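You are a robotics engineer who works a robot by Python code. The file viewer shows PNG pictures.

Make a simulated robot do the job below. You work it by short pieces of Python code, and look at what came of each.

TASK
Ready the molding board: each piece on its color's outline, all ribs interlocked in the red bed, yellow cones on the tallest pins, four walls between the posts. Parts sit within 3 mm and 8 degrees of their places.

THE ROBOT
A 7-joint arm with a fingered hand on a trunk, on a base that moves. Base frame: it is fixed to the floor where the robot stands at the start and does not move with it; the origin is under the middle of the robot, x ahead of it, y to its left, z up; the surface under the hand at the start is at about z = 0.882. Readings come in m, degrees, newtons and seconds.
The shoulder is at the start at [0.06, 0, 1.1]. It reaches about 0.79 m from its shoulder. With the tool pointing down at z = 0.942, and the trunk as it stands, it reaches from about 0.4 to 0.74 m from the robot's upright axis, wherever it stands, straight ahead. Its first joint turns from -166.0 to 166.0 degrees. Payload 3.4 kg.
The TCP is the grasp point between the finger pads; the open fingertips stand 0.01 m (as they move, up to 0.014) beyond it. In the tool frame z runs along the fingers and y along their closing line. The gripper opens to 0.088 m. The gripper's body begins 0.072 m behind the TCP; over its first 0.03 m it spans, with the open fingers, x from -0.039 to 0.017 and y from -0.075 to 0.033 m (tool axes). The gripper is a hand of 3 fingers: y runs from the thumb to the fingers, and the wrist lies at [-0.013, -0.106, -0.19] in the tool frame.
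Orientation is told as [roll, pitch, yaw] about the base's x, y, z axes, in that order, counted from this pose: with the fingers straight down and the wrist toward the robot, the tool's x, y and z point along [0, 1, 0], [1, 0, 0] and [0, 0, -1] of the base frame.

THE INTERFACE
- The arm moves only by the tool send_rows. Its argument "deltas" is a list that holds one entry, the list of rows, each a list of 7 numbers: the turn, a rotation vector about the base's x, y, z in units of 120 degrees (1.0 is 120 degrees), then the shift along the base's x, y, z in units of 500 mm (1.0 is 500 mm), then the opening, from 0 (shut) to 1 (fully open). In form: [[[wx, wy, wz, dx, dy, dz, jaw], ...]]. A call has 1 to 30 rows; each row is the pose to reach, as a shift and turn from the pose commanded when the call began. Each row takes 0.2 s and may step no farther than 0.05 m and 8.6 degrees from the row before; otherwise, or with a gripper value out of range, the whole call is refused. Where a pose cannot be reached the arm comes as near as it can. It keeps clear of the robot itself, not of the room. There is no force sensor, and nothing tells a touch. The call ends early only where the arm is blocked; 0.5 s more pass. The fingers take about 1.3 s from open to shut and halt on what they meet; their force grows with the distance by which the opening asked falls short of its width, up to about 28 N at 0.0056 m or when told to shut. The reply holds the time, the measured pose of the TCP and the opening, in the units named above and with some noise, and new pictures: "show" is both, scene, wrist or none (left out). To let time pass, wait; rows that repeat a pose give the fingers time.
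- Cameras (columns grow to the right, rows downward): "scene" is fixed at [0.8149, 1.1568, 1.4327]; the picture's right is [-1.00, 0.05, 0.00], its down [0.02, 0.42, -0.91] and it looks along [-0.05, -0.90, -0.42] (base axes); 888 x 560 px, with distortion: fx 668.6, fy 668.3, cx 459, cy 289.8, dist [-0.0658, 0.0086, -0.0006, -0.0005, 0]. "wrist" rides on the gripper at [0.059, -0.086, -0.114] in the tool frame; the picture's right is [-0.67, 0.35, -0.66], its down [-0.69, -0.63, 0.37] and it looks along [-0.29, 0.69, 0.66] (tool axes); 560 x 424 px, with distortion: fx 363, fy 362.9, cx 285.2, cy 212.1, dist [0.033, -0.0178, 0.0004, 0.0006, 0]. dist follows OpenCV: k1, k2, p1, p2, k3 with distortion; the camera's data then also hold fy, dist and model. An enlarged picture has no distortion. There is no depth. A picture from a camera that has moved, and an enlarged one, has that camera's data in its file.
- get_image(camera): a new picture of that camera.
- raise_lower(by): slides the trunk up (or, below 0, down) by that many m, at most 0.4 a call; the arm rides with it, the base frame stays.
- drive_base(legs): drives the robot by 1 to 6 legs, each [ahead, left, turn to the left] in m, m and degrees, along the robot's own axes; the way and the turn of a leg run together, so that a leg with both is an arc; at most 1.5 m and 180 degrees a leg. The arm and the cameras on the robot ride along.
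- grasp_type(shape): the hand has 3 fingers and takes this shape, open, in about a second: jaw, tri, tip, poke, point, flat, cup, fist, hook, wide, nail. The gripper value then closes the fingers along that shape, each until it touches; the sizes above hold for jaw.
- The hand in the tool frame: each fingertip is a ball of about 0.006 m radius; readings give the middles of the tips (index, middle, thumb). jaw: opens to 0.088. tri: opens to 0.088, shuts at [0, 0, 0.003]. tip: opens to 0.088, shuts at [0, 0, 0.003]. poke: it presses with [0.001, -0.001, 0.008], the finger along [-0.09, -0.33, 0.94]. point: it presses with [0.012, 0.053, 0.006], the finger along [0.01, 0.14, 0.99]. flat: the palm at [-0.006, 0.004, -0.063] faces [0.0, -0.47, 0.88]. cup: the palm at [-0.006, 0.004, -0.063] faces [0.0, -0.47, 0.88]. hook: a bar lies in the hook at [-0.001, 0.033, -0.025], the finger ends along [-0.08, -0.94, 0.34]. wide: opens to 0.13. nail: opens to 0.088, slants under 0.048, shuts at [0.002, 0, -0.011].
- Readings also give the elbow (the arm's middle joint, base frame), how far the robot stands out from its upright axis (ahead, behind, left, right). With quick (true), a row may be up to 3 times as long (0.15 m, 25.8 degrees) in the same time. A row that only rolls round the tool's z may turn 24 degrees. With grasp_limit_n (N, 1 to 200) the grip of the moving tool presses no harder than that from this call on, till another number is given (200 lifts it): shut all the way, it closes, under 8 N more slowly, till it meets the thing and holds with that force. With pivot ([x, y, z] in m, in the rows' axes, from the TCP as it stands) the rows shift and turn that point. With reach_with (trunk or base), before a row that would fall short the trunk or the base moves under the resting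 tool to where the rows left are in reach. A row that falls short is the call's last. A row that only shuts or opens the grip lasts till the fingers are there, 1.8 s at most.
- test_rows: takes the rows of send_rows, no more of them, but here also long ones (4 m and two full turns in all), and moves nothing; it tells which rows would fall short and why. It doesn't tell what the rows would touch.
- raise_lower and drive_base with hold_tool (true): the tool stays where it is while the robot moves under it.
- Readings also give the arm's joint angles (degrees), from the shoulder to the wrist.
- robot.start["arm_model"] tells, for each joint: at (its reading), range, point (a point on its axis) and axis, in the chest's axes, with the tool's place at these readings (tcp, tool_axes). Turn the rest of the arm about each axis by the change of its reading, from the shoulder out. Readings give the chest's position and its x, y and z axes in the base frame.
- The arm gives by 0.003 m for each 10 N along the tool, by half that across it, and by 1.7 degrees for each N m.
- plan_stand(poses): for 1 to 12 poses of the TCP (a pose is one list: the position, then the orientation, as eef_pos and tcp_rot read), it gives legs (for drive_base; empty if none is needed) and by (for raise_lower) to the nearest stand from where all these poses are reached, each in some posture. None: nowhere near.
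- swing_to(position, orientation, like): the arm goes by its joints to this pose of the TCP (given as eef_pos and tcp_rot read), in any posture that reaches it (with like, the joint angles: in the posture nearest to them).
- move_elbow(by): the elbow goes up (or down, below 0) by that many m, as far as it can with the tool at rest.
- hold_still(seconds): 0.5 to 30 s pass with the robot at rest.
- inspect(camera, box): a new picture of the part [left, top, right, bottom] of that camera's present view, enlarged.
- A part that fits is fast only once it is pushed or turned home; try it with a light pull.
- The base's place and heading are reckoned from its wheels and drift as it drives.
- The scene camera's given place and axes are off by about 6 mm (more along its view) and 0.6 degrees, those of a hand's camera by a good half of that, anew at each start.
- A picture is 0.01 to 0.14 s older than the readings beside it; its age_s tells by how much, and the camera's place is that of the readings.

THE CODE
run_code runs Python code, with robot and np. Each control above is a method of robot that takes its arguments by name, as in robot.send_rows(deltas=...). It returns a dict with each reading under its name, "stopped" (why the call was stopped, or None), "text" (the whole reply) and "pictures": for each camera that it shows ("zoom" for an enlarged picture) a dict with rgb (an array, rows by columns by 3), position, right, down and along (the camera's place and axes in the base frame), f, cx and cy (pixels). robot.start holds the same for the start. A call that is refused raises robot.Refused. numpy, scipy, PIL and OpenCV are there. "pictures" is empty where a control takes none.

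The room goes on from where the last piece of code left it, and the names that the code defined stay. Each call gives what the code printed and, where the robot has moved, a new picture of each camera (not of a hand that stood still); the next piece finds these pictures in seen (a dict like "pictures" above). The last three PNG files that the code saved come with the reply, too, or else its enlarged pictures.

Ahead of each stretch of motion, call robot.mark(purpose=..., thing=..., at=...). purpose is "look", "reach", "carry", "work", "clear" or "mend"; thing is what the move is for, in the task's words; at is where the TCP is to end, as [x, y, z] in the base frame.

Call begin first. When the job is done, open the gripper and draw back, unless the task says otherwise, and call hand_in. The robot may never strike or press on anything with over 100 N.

Request:
begin()

```text
The code runs in /workdir/runs/start0.
time_s: 0.0
eef_pos: [0.2442, -0.2953, 1.2173]
tcp_rot: [0.0, 0.0, 0.0]
width: 0.0873
shape: jaw
fingertips: [[0.0055, 0.049, 0.0025], [-0.0097, 0.05, 0.0025], [0.0001, -0.0503, 0.001]]
joint angles: [-9.8, -21.9, -66.4, 93.6, 11.4, 75.2, -59.6]
elbow: [-0.018, -0.0464, 1.3445]
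trunk travel left (down, up): [-0.573, 0.017]
robot x, y, heading: [0.0019, 0.002, 0.2]
stands out: [0.308, 0.271, 0.279, 0.357]
chest position: [-0.0004, -0.0002, 1.0985]
chest axes: [[1.0, 0.0, 0.0009], [0.0, 1.0, -0.0001], [-0.0009, 0.0001, 1.0]]
at 0 s; pictures: scene, wrist
```

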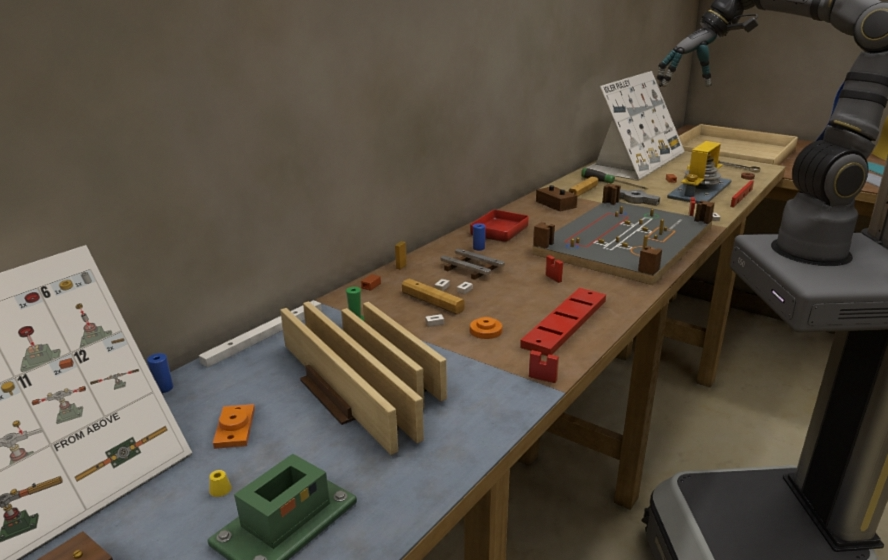

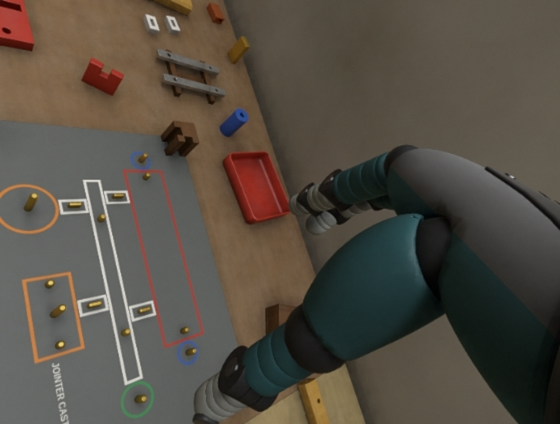

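```python
print(robot.start.keys())
for k,v in robot.start.items():
    if k!='pictures': print(k, v)
for c,p in robot.start['pictures'].items():
    print(c, {k:(v if k!='rgb' else v.shape) for k,v in p.items()})
r=robot.inspect(camera='scene', box=[500,160,760,320])
r=robot.inspect(camera='scene', box=[370,200,630,400])
r=robot.inspect(camera='scene', box=[120,270,470,560])
```

```text
dict_keys(['stopped', 'text', 'time_s', 'eef_pos', 'tcp_rot', 'width', 'shape', 'fingertips', 'joint angles', 'elbow', 'trunk travel left (down, up)', 'robot x, y, heading', 'stands out', 'chest position', 'chest axes', 'pictures', 'arm_model'])
stopped None
text time_s: 0.0
eef_pos: [0.2442, -0.2953, 1.2173]
tcp_rot: [0.0, 0.0, 0.0]
width: 0.0873
shape: jaw
fingertips: [[0.0055, 0.049, 0.0025], [-0.0097, 0.05, 0.0025], [0.0001, -0.0503, 0.001]]
joint angles: [-9.8, -21.9, -66.4, 93.6, 11.4, 75.2, -59.6]
elbow: [-0.018, -0.0464, 1.3445]
trunk travel left (down, up): [-0.573, 0.017]
robot x, y, heading: [0.0019, 0.002, 0.2]
stands out: [0.308, 0.271, 0.279, 0.357]
chest position: [-0.0004, -0.0002, 1.0985]
chest axes: [[1.0, 0.0, 0.0009], [0.0, 1.0, -0.0001], [-0.0009, 0.0001, 1.0]]
time_s 0.0
eef_pos [0.2442, -0.2953, 1.2173]
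tcp_rot [0.0, 0.0, 0.0]
width 0.0873
shape jaw
fingertips [[0.0055, 0.049, 0.0025], [-0.0097, 0.05, 0.0025], [0.0001, -0.0503, 0.001]]
joint angles [-9.8, -21.9, -66.4, 93.6, 11.4, 75.2, -59.6]
elbow [-0.018, -0.0464, 1.3445]
trunk travel left (down, up) [-0.573, 0.017]
robot x, y, heading [0.0019, 0.002, 0.2]
stands out [0.308, 0.271, 0.279, 0.357]
chest position [-0.0004, -0.0002, 1.0985]
chest axes [[1.0, 0.0, 0.0009], [0.0, 1.0, -0.0001], [-0.0009, 0.0001, 1.0]]
arm_model {'at': [-9.81, -21.89, -66.45, 93.58, 11.36, 75.24, -59.62], 'range': [[-164.0, 164.0], [-84.0, 118.0], [-147.0, 147.0], [2.0, 147.0], [-164.0, 164.0], [-115.0, 115.0], [-172.0, 172.0]], 'point': [[0.0609, -0.0001, -0.1532], [0.061, -0.0001, 0.0003], [0.0324, -0.0051, 0.0728], [-0.0165, -0.0454, 0.2471], [0.0261, -0.1323, 0.2881], [0.1409, -0.3086, 0.3071], [0.183, -0.3086, 0.2512]], 'axis': [[-0.0009, 0.0001, -1.0], [-0.1705, 0.9854, 0.0002], [-0.3665, -0.0636, 0.9282], [0.7703, 0.5387, 0.3411], [0.5436, -0.8345, 0.0902], [0.6896, 0.5053, 0.5187], [0.6011, 0.0, -0.7991]], 'slides': [False, False, False, False, False, False, False], 'tcp': [0.2467, -0.2959, 0.1172], 'tool_axes': [[0.0004, 1.0, 0.0002], [1.0, -0.0004, -0.0008], [-0.0008, 0.0002, -1.0]]}
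scene {'position': array([0.8149, 1.1568, 1.4327]), 'right': array([-0.9987,  0.0505,  0.    ]), 'down': array([ 0.0214,  0.4235, -0.9056]), 'along': array([-0.0457, -0.9045, -0.424 ]), 'f': 668.6, 'cx': 459.0, 'cy': 289.8, 'fy': 668.3, 'dist': array([-0.0658,  0.0086, -0.0006, -0.0005,  0.    ]), 'model': 'radial', 'age_s': 0.048, 'rgb': (560, 888, 3)}
wrist {'position': array([ 0.1596, -0.2373,  1.3294]), 'right': array([ 0.3477, -0.6691,  0.6568]), 'down': array([-0.6291, -0.686 , -0.3658]), 'along': array([ 0.6952, -0.286 , -0.6594]), 'f': 363.0, 'cx': 285.2, 'cy': 212.1, 'fy': 362.9, 'dist': array([ 0.033 , -0.0178,  0.0004,  0.0006,  0.    ]), 'model': 'radial', 'age_s': 0.051, 'rgb': (424, 560, 3)}
at 0 s; pictures: 002_zoom.png, 003_zoom.png, 004_zoom.png
```

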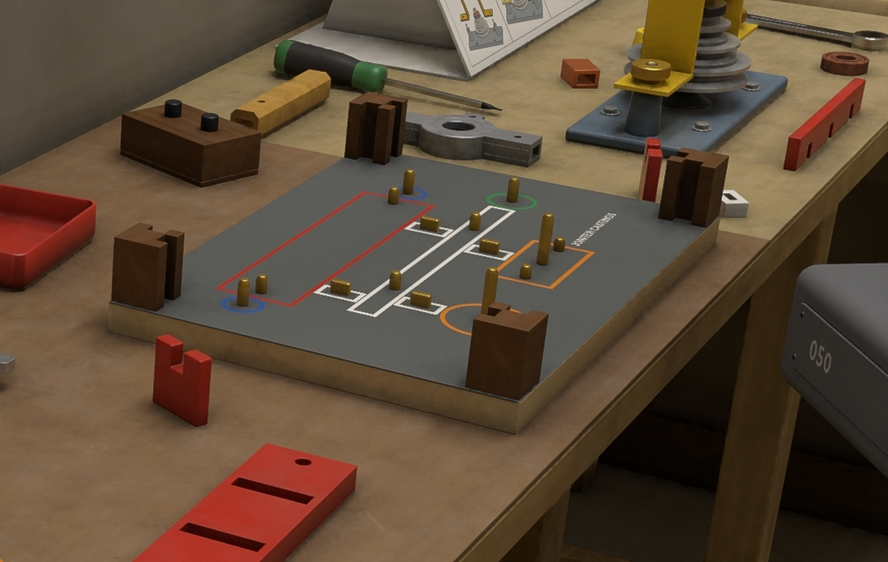

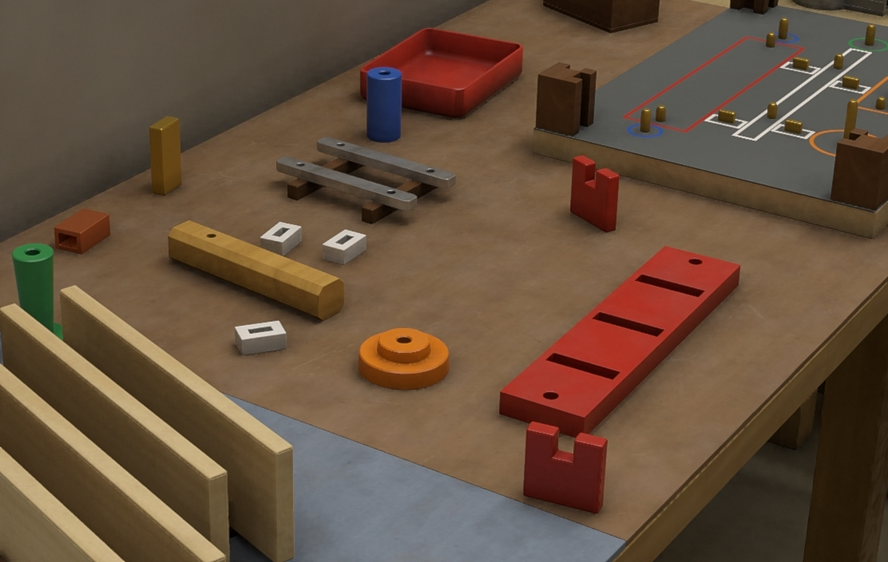

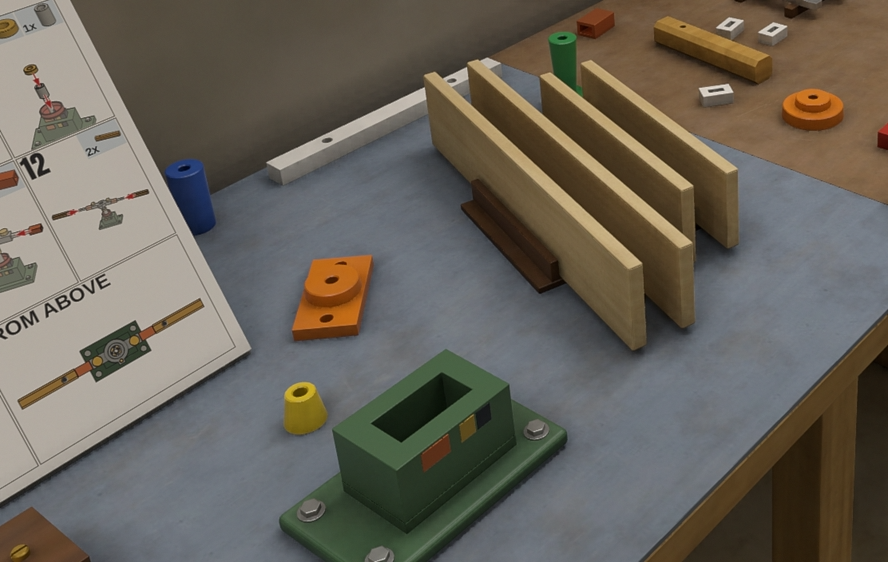

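```python
r=robot.inspect(camera='scene', box=[640,120,800,230])
r=robot.inspect(camera='scene', box=[520,140,680,240])
r=robot.inspect(camera='wrist', box=[0,130,280,424])
```

```text
at 0 s; pictures: 005_zoom.png, 006_zoom.png, 007_zoom.png
```

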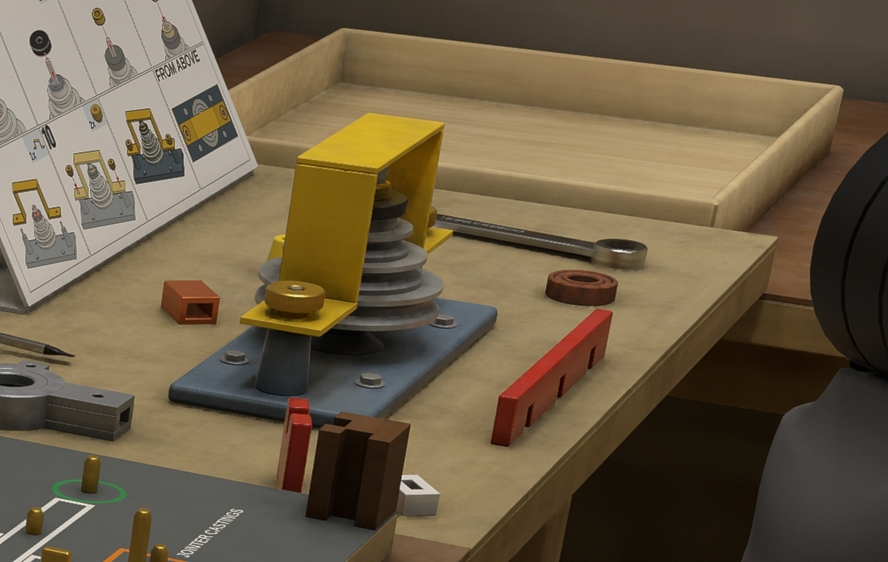

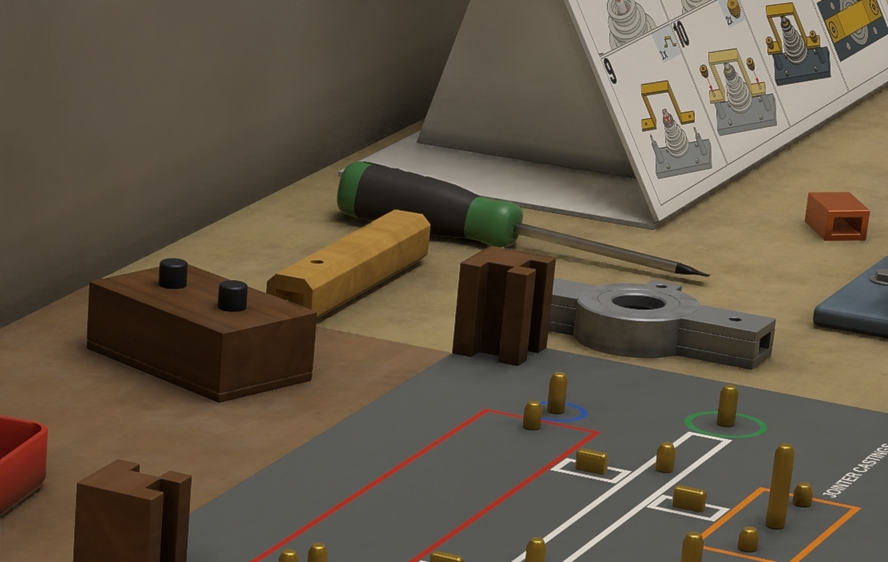

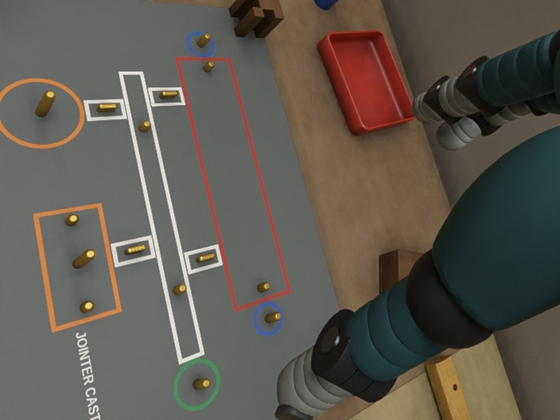

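```python
import numpy as np, cv2, pickle, os
from scipy.spatial.transform import Rotation as Rot
from PIL import Image, ImageDraw
np.set_printoptions(precision=4, suppress=True, linewidth=160)
def camR(p):
    M=np.array([p['right'],p['down'],p['along']],float)
    u,s,vt=np.linalg.svd(M); return u@vt
def camK(p):
    return np.array([[p['f'],0,p['cx']],[0,p.get('fy',p['f']),p['cy']],[0,0,1.]])
def camD(p):
    d=p.get('dist',None)
    return np.zeros(5) if d is None else np.array(d,float)
def ray(p,uv):
    uv=np.array(uv,float).reshape(-1,1,2)
    n=cv2.undistortPointsIter(uv,camK(p),camD(p),None,None,(3,50,1e-9)).reshape(-1,2)
    d=np.c_[n,np.ones(len(n))]@camR(p)
    return d/np.linalg.norm(d,axis=1,keepdims=True)
def onz(p,uv,z):
    d=ray(p,uv); o=np.array(p['position'],float)
    t=(z-o[2])/d[:,2]
    return (o+d*t[:,None]).squeeze()
def proj(p,X):
    X=np.array(X,float).reshape(-1,3)
    Xc=(X-np.array(p['position']))@camR(p).T
    uv,_=cv2.projectPoints(Xc,np.zeros(3),np.zeros(3),camK(p),camD(p))
    return uv.reshape(-1,2).squeeze()
def tri(obs):
    A=np.zeros((3,3));b=np.zeros(3)
    for p,uv in obs:
        d=ray(p,uv)[0];o=np.array(p['position'])
        M=np.eye(3)-np.outer(d,d);A+=M;b+=M@o
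    X=np.linalg.solve(A,b)
    return X,[np.round(proj(p,X)-np.array(uv),1).tolist() for p,uv in obs]
S0=robot.start['pictures']['scene'];W0=robot.start['pictures']['wrist']
for n,uv in dict(bed=(565,324),rib1=(554,279),rib2=(543,379),rib3=(692,217),lrib=(742,199),g1=(441,286),g2=(465,289),g3=(434,322),g4=(715,218),run_a=(202,362),run_b=(318,306),blue1=(479,247),blue2=(161,387),green=(354,317),odisc=(486,330),oplate=(234,430),cone1=(219,490),cone2=(689,178),wall1=(394,452),wall2=(419,441),wall4=(443,401),edge1=(561,391),edge2=(784,168),edge3=(404,558),back1=(180,368),back2=(560,180),bc1=(651,286),bc2=(533,257),bc3=(710,231)).items():
    print(n,onz(S0,uv,0.882))
print(tri([(S0,(479,226)),(W0,(241,115))]))
print(tri([(S0,(441.5,282)),(W0,(173,23))]))
print(tri([(S0,(650.5,209)),(W0,(142,399))]))
print(tri([(S0,(571,243)),(W0,(145,156))]))
print(os.listdir('.'))
```

```text
bed [0.5769 0.1329 0.882 ]
rib1 [ 0.5617 -0.0595  0.882 ]
rib2 [0.6445 0.3069 0.882 ]
rib3 [ 0.1373 -0.4267  0.882 ]
lrib [-0.0627 -0.574   0.882 ]
g1 [ 0.79   -0.0373  0.882 ]
g2 [ 0.7437 -0.021   0.882 ]
g3 [0.8063 0.1136 0.882 ]
g4 [ 0.0801 -0.4168  0.882 ]
run_a [1.1776 0.2324 0.882 ]
run_b [1.0198 0.0397 0.882 ]
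blue1 [ 0.6991 -0.2426  0.882 ]
blue2 [1.2186 0.303  0.882 ]
green [0.949  0.0874 0.882 ]
odisc [0.7173 0.1476 0.882 ]
oplate [1.0816 0.4132 0.882 ]
cone1 [1.0703 0.5315 0.882 ]
cone2 [ 0.0098 -0.7901  0.882 ]
wall1 [0.8636 0.4684 0.882 ]
wall2 [0.8316 0.4473 0.882 ]
wall4 [0.7975 0.3571 0.882 ]
edge1 [0.6233 0.3406 0.882 ]
edge2 [-0.3553 -0.9032  0.882 ]
edge3 [0.8469 0.6444 0.882 ]
back1 [1.2072 0.2494 0.882 ]
back2 [ 0.4128 -0.7805  0.882 ]
bc1 [ 0.3754 -0.0163  0.882 ]
bc2 [ 0.5865 -0.1776  0.882 ]
bc3 [ 0.1315 -0.3223  0.882 ]
(array([ 0.694 , -0.2537,  0.9212]), [[2.1, 2.8], [4.0, -1.9]])
(array([ 0.7844, -0.0536,  0.8776]), [[2.1, 2.5], [3.3, -1.4]])
(array([ 0.2569, -0.382 ,  0.9158]), [[3.1, 1.5], [7.9, -5.1]])
(array([ 0.4955, -0.2005,  0.9006]), [[1.8, 1.5], [3.6, -1.3]])
['now.json', '.link', '.new', '.mark', '.shown', 'printed.txt', 'pics']
at 0 s; pictures: none, as the robot has not moved
```

```python
th=np.radians(51.8); U=np.array([np.cos(th),np.sin(th),0]); N=np.array([np.sin(th),-np.cos(th),0])
def un(X): X=np.array(X); return np.stack([X@U,X@N,X[...,2]],-1)
for n,uv in dict(leg1a=(617,503),leg1b=(634,509),leg1c=(642,501),leg2=(706,385)).items():
    print(n,un(onz(S0,uv,0.0)))
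r=robot.inspect(camera='scene', box=[440,200,888,560])
r=robot.inspect(camera='scene', box=[620,0,888,340])
r=robot.inspect(camera='scene', box=[0,230,330,560])
print(open('now.json').read()[:500])
```

```text
leg1a [-0.1183  0.4236  0.    ]
leg1b [-0.1234  0.3711  0.    ]
leg1c [-0.1695  0.3641  0.    ]
leg2 [-0.9254  0.3984  0.    ]
{"scene": "pics/001_scene", "wrist": "pics/001_wrist"}
at 0 s; pictures: 008_zoom.png, 009_zoom.png, 010_zoom.png
```

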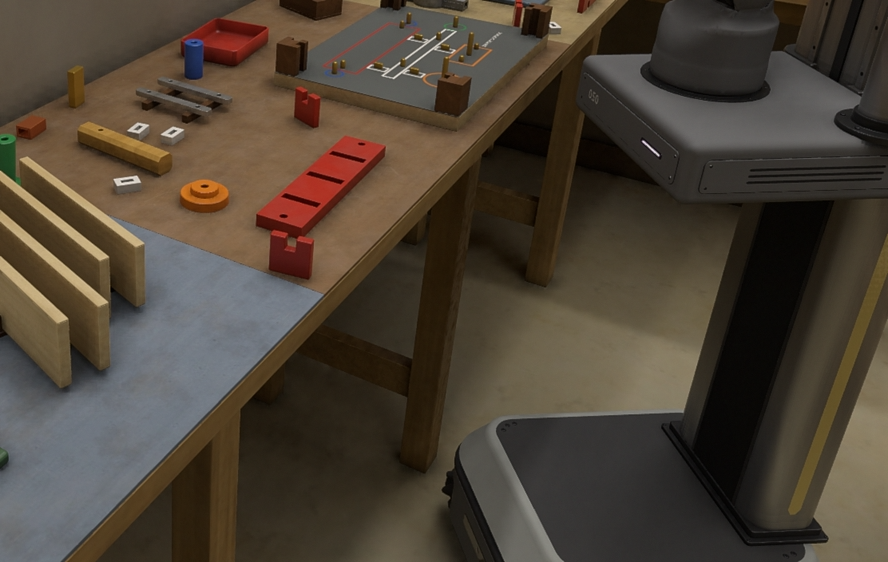

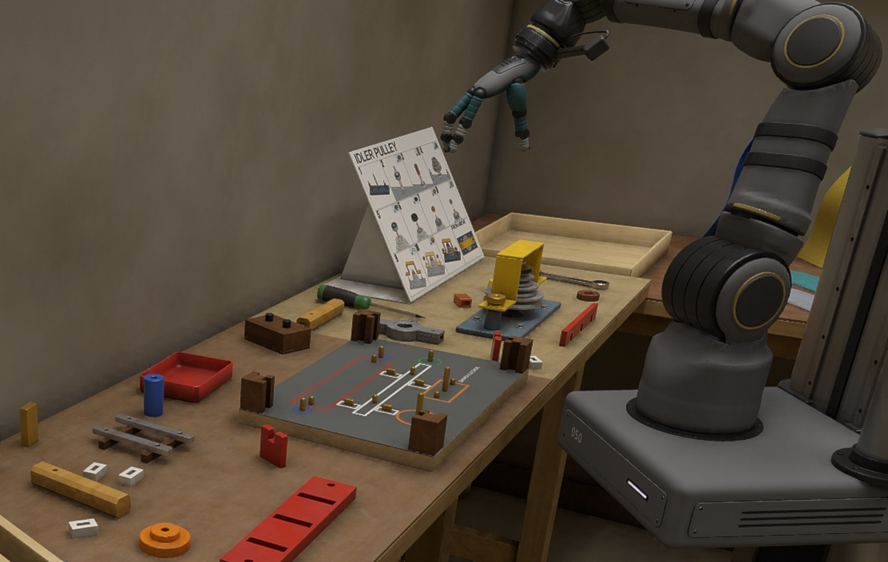

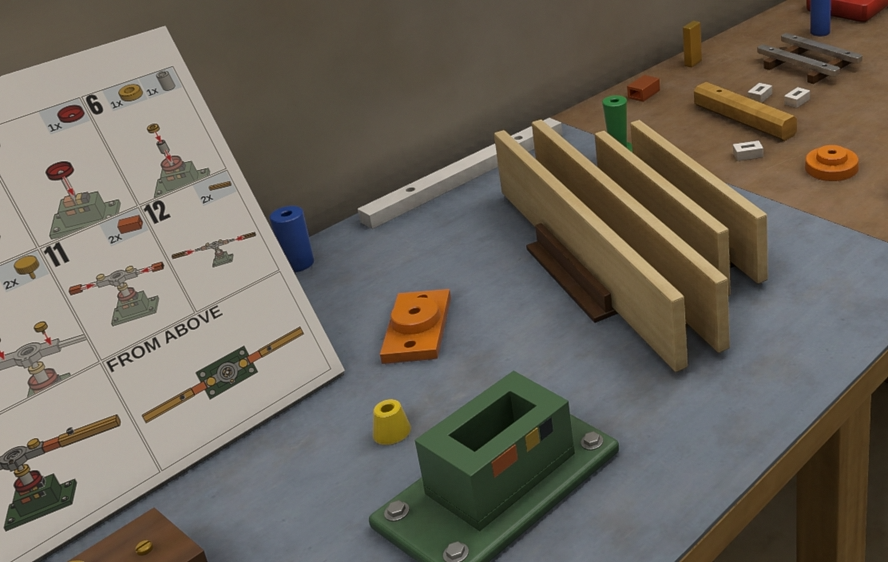

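```python
Z={}
def zoom(cam,box,name=None):
    r=robot.inspect(camera=cam,box=[float(b) for b in box]); p=r['pictures']['zoom']
    if name: Z[name]=p
    return p
p=zoom('scene',[528,195,676,288],'s0_bl')
print({k:(v if k!='rgb' else v.shape) for k,v in p.items()})
p=zoom('scene',[585,178,733,271],'s0_br')
p=zoom('wrist',[0,115,210,274],'w0_a')
print({k:(v if k!='rgb' else v.shape) for k,v in p.items()})
```

```text
{'position': array([0.8149, 1.1568, 1.4327]), 'right': array([-0.9987,  0.0505,  0.    ]), 'down': array([ 0.0214,  0.4235, -0.9056]), 'along': array([-0.0457, -0.9045, -0.424 ]), 'f': 3962.8, 'cx': -409.2, 'cy': 569.4, 'age_s': 0.048, 'rgb': (562, 888, 3)}
{'position': array([ 0.1596, -0.2373,  1.3294]), 'right': array([ 0.3477, -0.6691,  0.6568]), 'down': array([-0.6291, -0.686 , -0.3658]), 'along': array([ 0.6952, -0.286 , -0.6594]), 'f': 960.7, 'cx': 749.6, 'cy': 256.4, 'age_s': 0.051, 'rgb': (420, 560, 3)}
at 0 s; pictures: 011_zoom.png, 012_zoom.png, 013_zoom.png
```

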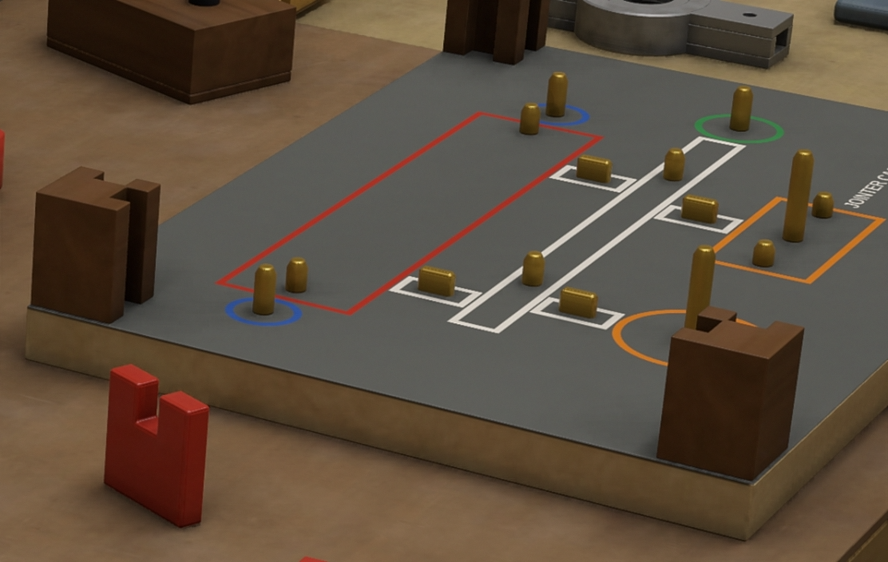

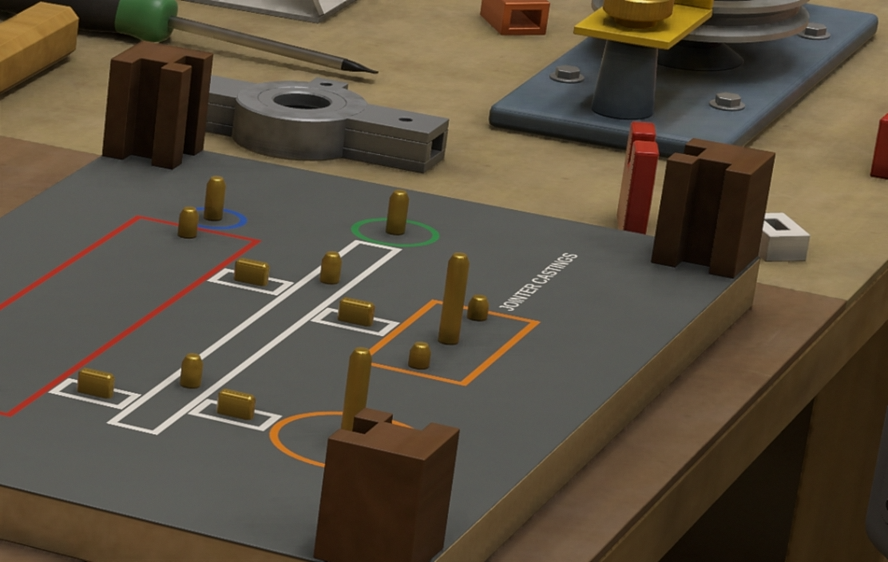

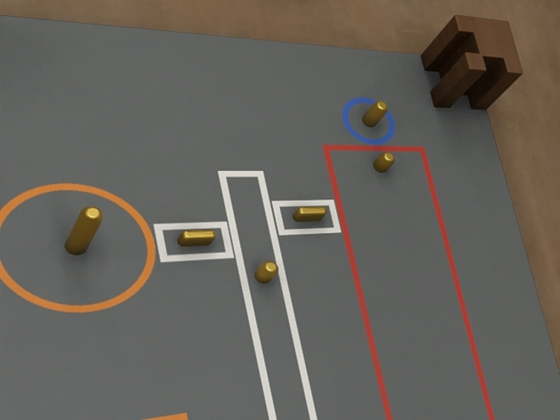

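```python
import time
def stitch(tiles,f=None):
    if f is None: f=np.median([t['f'] for t in tiles])
    xs=[];ys=[]
    for t in tiles:
        h,w=t['rgb'].shape[:2]
        xs+=[(0-t['cx'])/t['f']*f,(w-1-t['cx'])/t['f']*f]; ys+=[(0-t['cy'])/t['f']*f,(h-1-t['cy'])/t['f']*f]
    cx=-np.floor(min(xs));cy=-np.floor(min(ys));W=int(max(xs)+cx)+1;H=int(max(ys)+cy)+1
    acc=np.zeros((H,W,3),np.float32);wt=np.zeros((H,W),np.float32)
    for t in tiles:
        h,w=t['rgb'].shape[:2]; s=f/t['f']
        M=np.array([[s,0,cx-s*t['cx']],[0,s,cy-s*t['cy']]])
        yy,xx=np.mgrid[:h,:w]; m=np.minimum(np.minimum(xx,w-1-xx),np.minimum(yy,h-1-yy)).astype(np.float32); m=np.clip(m-1,0,12)+1e-3
        a=cv2.warpAffine(t['rgb'].astype(np.float32),M,(W,H),flags=cv2.INTER_CUBIC,borderMode=cv2.BORDER_REPLICATE); mm=cv2.warpAffine(m,M,(W,H))
        acc+=a*mm[...,None];wt+=mm
    p={k:tiles[0][k] for k in ('position','right','down','along')}
    p.update(f=float(f),cx=float(cx),cy=float(cy),rgb=np.clip(acc/np.maximum(wt,1e-6)[...,None],0,255).astype(np.uint8))
    return p
def hires(cam,box=None,k=3.0):
    W,H=(888,560) if cam=='scene' else (560,424)
    if box is None: box=[0,0,W,H]
    tw,th_=W/k,H/k
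    nx=max(1,int(np.ceil((box[2]-box[0]-tw)/(tw*0.9)-1e-6))+1); ny=max(1,int(np.ceil((box[3]-box[1]-th_)/(th_*0.9)-1e-6))+1)
    xs=np.linspace(box[0],box[2]-tw,nx) if nx>1 else [np.clip((box[0]+box[2]-tw)/2,0,W-tw)]
    ys=np.linspace(box[1],box[3]-th_,ny) if ny>1 else [np.clip((box[1]+box[3]-th_)/2,0,H-th_)]
    tiles=[zoom(cam,[x,y,min(W,x+tw),min(H,y+th_)]) for y in ys for x in xs]
    return stitch(tiles)
t=time.time()
HW0=hires('wrist',[0,0,300,424],k=4); print(time.time()-t,HW0['rgb'].shape,HW0['f'])
t=time.time()
HS0=hires('scene',[130,120,810,560],k=5); print(time.time()-t,HS0['rgb'].shape,HS0['f'])
def save(img,name): Image.fromarray(np.ascontiguousarray(img)).save(name)
save(HW0['rgb'],'a.png')
```

```text
9.181952714920044 (1675, 1192, 3) 1447.4
61.19550848007202 (2216, 3428, 3) 3268.3
at 0 s; pictures: a.png
```

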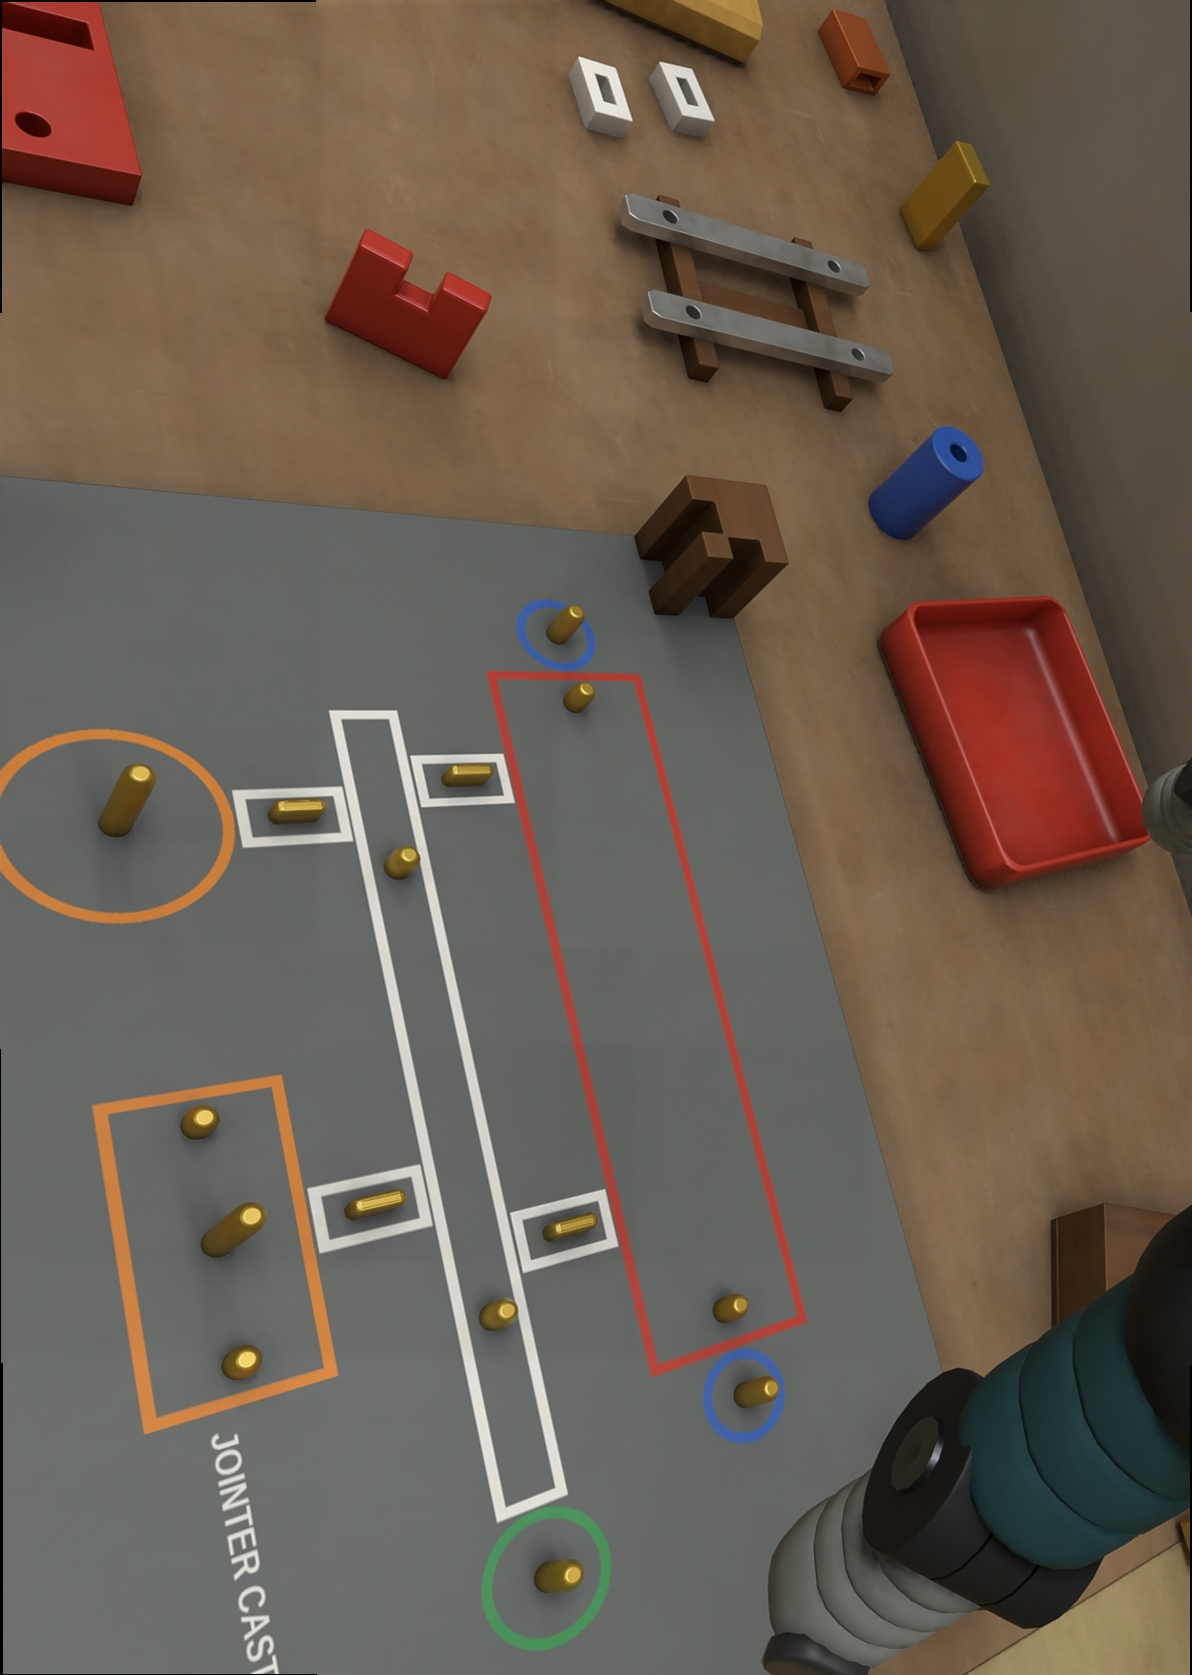

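```python
def crop(p,box,s=1.0):
    x0,y0,x1,y1=[int(round(b)) for b in box]
    H,W=p['rgb'].shape[:2]; x0=max(x0,0);y0=max(y0,0);x1=min(x1,W);y1=min(y1,H)
    q=dict(p); im=p['rgb'][y0:y1,x0:x1]
    if s!=1: im=cv2.resize(im,None,fx=s,fy=s,interpolation=cv2.INTER_CUBIC if s>1 else cv2.INTER_AREA)
    q['rgb']=im; q['f']=p['f']*s; q['cx']=(p['cx']-x0+0.5)*s-0.5; q['cy']=(p['cy']-y0+0.5)*s-0.5
    if 'fy' in p: q['fy']=p['fy']*s
    return q
def bright(im,g=0.7): return (255*(im/255.)**g).astype(np.uint8)
A=crop(HS0,[1900,250,3200,950]); save(bright(A['rgb']),'a.png')
B=crop(HS0,[1050,400,2450,1400]); save(bright(B['rgb']),'b.png')
C=crop(HS0,[0,750,1700,2216]); save(bright(C['rgb']),'c.png')
```

```text
at 0 s; pictures: a.png, b.png, c.png
```

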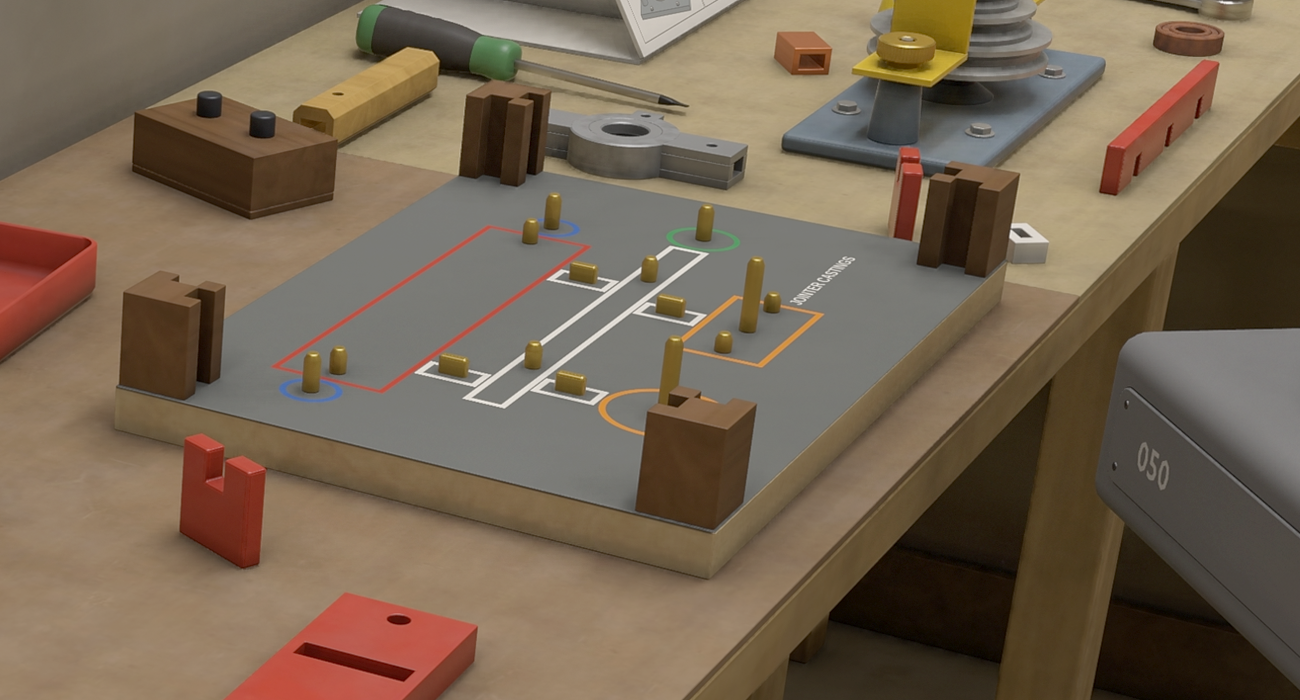

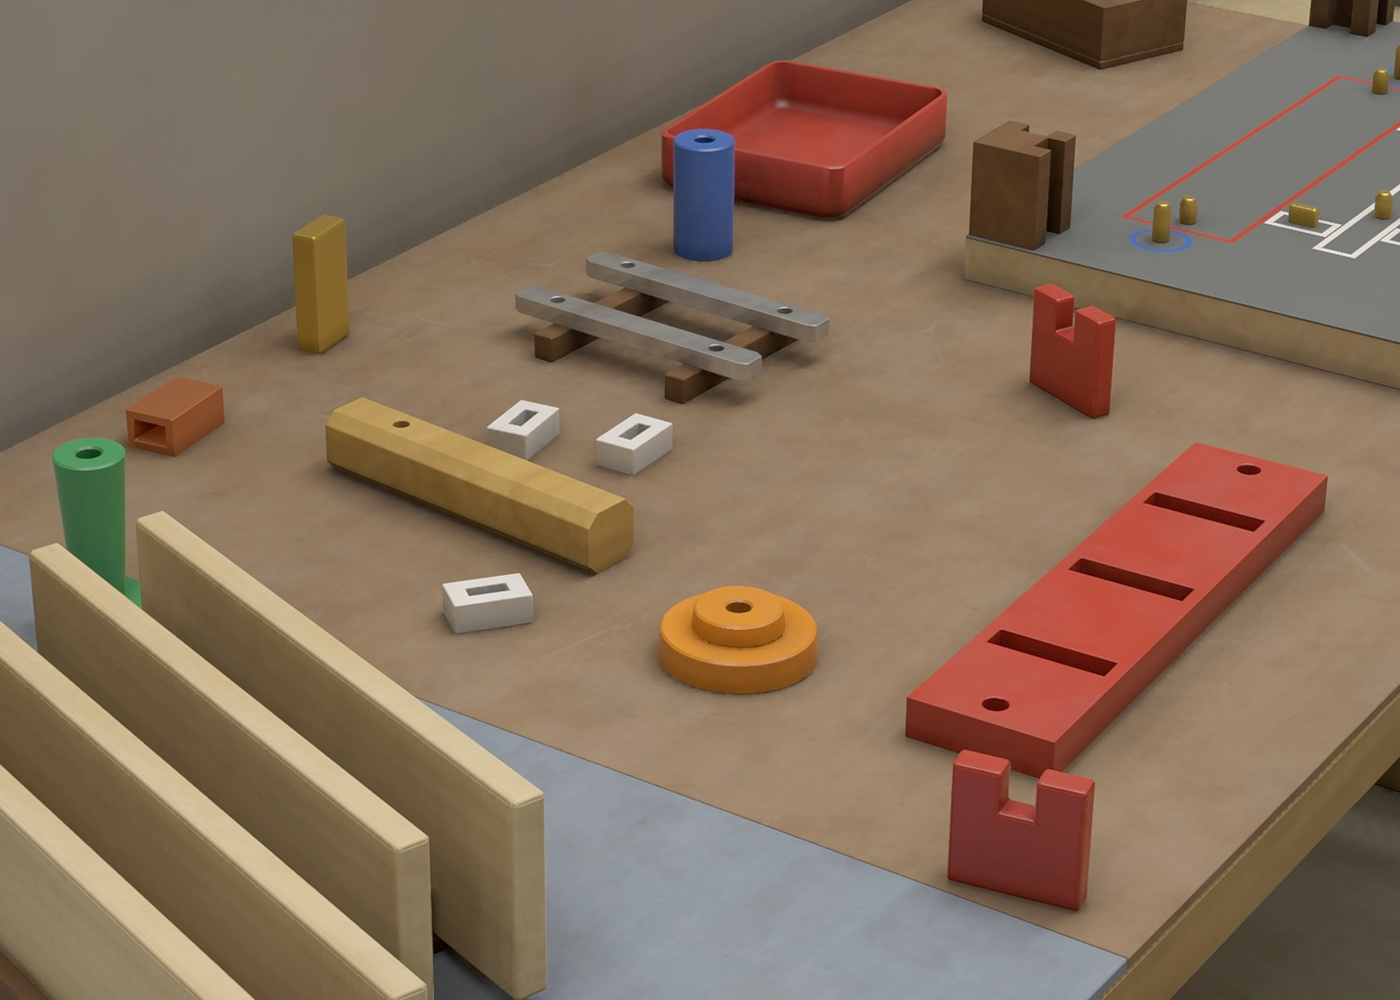

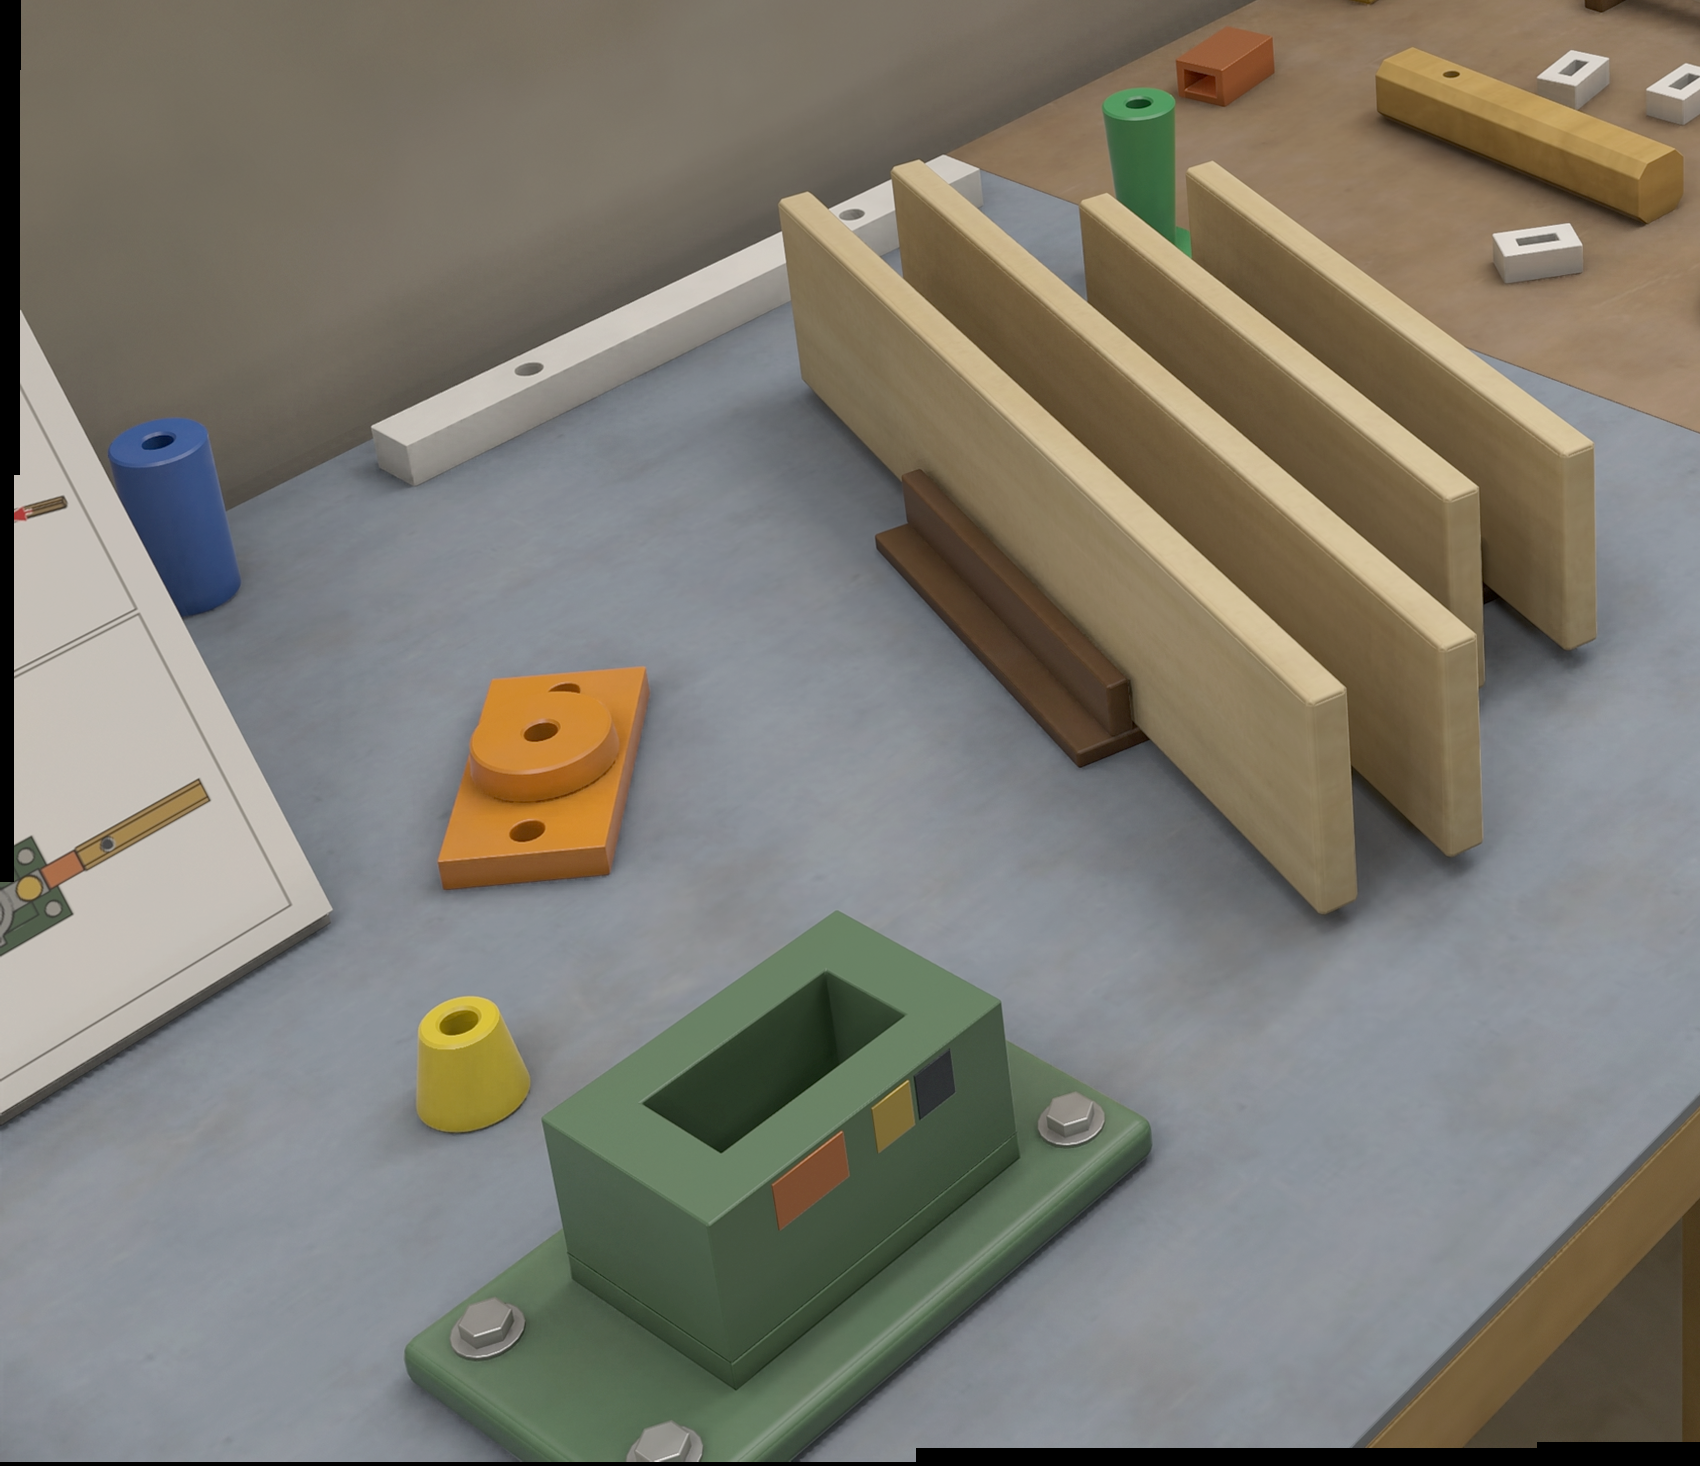

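```python
from scipy.optimize import least_squares
def adj(p,dp,dr):
    q=dict(p); Rm=Rot.from_rotvec(dr).as_matrix(); M=camR(p)@Rm.T
    q['position']=np.array(p['position'])+dp; q['right'],q['down'],q['along']=M; return q
def oA(u,v): return (u+1900,v+250)
def oB(u,v): return (u+1050,v+400)
def oC(u,v): return (u,v+750)
plane=[((488,672),oA(382,392)),((641,676),oA(272,367)),((807,1322),oA(489,226)),((653,1376),oA(591,246)),((329,711),oA(505,408)),((397,711),oA(464,398)),((568,1495),oA(672,246)),((497,1522),oA(708,253)),((93,1106),oA(762,367)),((145,1434),oA(824,314)),((338,1374),oA(737,295))]
free=[((576,611),oA(313,353)),((587,688),oA(339,347)),((140,773),oA(675,338)),((251,1216),oA(756,258)),((572,1575),oA(707,206)),((771,1388),oA(554,194)),((958,452),oB(704,140)),((670,216),oB(716,348)),((834,266),oB(557,299)),((693,312),oB(785,311)),((857,354),oB(628,264)),((33,124),oB(1249,469)),((141,175),oB(1196,444)),((606,88),oB(637,430)),((686,91),oB(526,416))]
def pj(p,X):
    Xc=(np.array(X,float).reshape(-1,3)-p['position'])@camR(p).T
    return Xc[:,:2]/Xc[:,2:]*p['f']+[p['cx'],p['cy']]
obs=plane+free
X0=np.array([tri([(HW0,a),(HS0,b)])[0] for a,b in obs])
uw=np.array([a for a,b in obs]);us=np.array([b for a,b in obs])
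def res(x):
    s=adj(HS0,x[0:3],x[3:6]); w=adj(HW0,x[6:9],x[9:12]); X=x[13:].reshape(-1,3)
    return np.r_[((pj(w,X)-uw)/1.0).ravel(),((pj(s,X)-us)/1.0).ravel(),(X[:len(plane),2]-x[12])/0.0001,x[0:3]/0.006,x[3:6]/np.radians(.5),x[6:9]/0.003,x[9:12]/np.radians(.35)]
sol=least_squares(res,np.r_[np.zeros(12),0.895,X0.ravel()],x_scale=1e-3)
x=sol.x; print(x[:3],np.degrees(x[3:6]),x[6:9],np.degrees(x[9:12]),x[12]); print(np.abs(sol.fun[:4*len(obs)]).max(), np.std(sol.fun[:4*len(obs)]))
X=x[13:].reshape(-1,3); print(np.c_[X,un(X)])
S1=adj(HS0,x[0:3],x[3:6]); W1=adj(HW0,x[6:9],x[9:12]); zb=x[12]
print('board corner', un(onz(S1,oA(712,531),zb)), [un(onz(S1,oA(709,579),zb-h)) for h in (0.016,0.018,0.02,0.022)])
```

```text
[ 0.0011 -0.0003 -0.0032] [ 0.5131 -0.2446 -0.2034] [-0.0003  0.0001  0.0008] [0.0961 0.0143 0.2063] 0.8791624869231427
2.306111976387456 0.4843629151119066
[[ 0.4637 -0.1908  0.8792  0.1368  0.4823  0.8792]
 [ 0.507  -0.2258  0.8792  0.1361  0.5381  0.8792]
 [ 0.3577 -0.4132  0.8792 -0.1035  0.5366  0.8792]
 [ 0.3145 -0.3785  0.8792 -0.103   0.4812  0.8792]
 [ 0.4133 -0.1695  0.8792  0.1224  0.4296  0.8792]
 [ 0.429  -0.1821  0.8792  0.1222  0.4497  0.8792]
 [ 0.2744 -0.3766  0.8792 -0.1263  0.4485  0.8792]
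 [ 0.259  -0.3639  0.8792 -0.1258  0.4285  0.8792]
 [ 0.2835 -0.2108  0.8792  0.0096  0.3531  0.8792]
 [ 0.2312 -0.2766  0.8791 -0.0744  0.3527  0.8791]
 [ 0.2656 -0.3038  0.8792 -0.0744  0.3966  0.8792]
 [ 0.495  -0.1956  0.8969  0.1524  0.51    0.8969]
 [ 0.4783 -0.2169  0.8911  0.1253  0.51    0.8911]
 [ 0.3441 -0.1586  0.9145  0.0882  0.3685  0.9145]
 [ 0.2748 -0.2572  0.9146 -0.0322  0.375   0.9146]
 [ 0.255  -0.3849  0.8966 -0.1447  0.4384  0.8966]
 [ 0.3268 -0.4073  0.8969 -0.118   0.5087  0.8969]
 [ 0.6969 -0.2497  0.9118  0.2348  0.7021  0.9118]
 [ 0.7044 -0.093   0.877   0.3625  0.611   0.877 ]
 [ 0.7687 -0.1489  0.8773  0.3583  0.6961  0.8773]
 [ 0.6714 -0.1309  0.8769  0.3124  0.6086  0.8769]
 [ 0.7355 -0.1865  0.8773  0.3083  0.6933  0.8773]
 [ 0.5063  0.0272  0.8729  0.3345  0.381   0.8729]
 [ 0.5218  0.0016  0.8722  0.324   0.4091  0.8722]
 [ 0.7416 -0.031   0.8695  0.4343  0.6019  0.8695]
 [ 0.7855 -0.0464  0.8695  0.4493  0.646   0.8695]]
board corner [0.1989 0.3066 0.8792] [array([0.2099, 0.3018, 0.8632]), array([0.2057, 0.3031, 0.8612]), array([0.2014, 0.3044, 0.8592]), array([0.1972, 0.3057, 0.8572])]
at 0 s; pictures: none, as the robot has not moved
```

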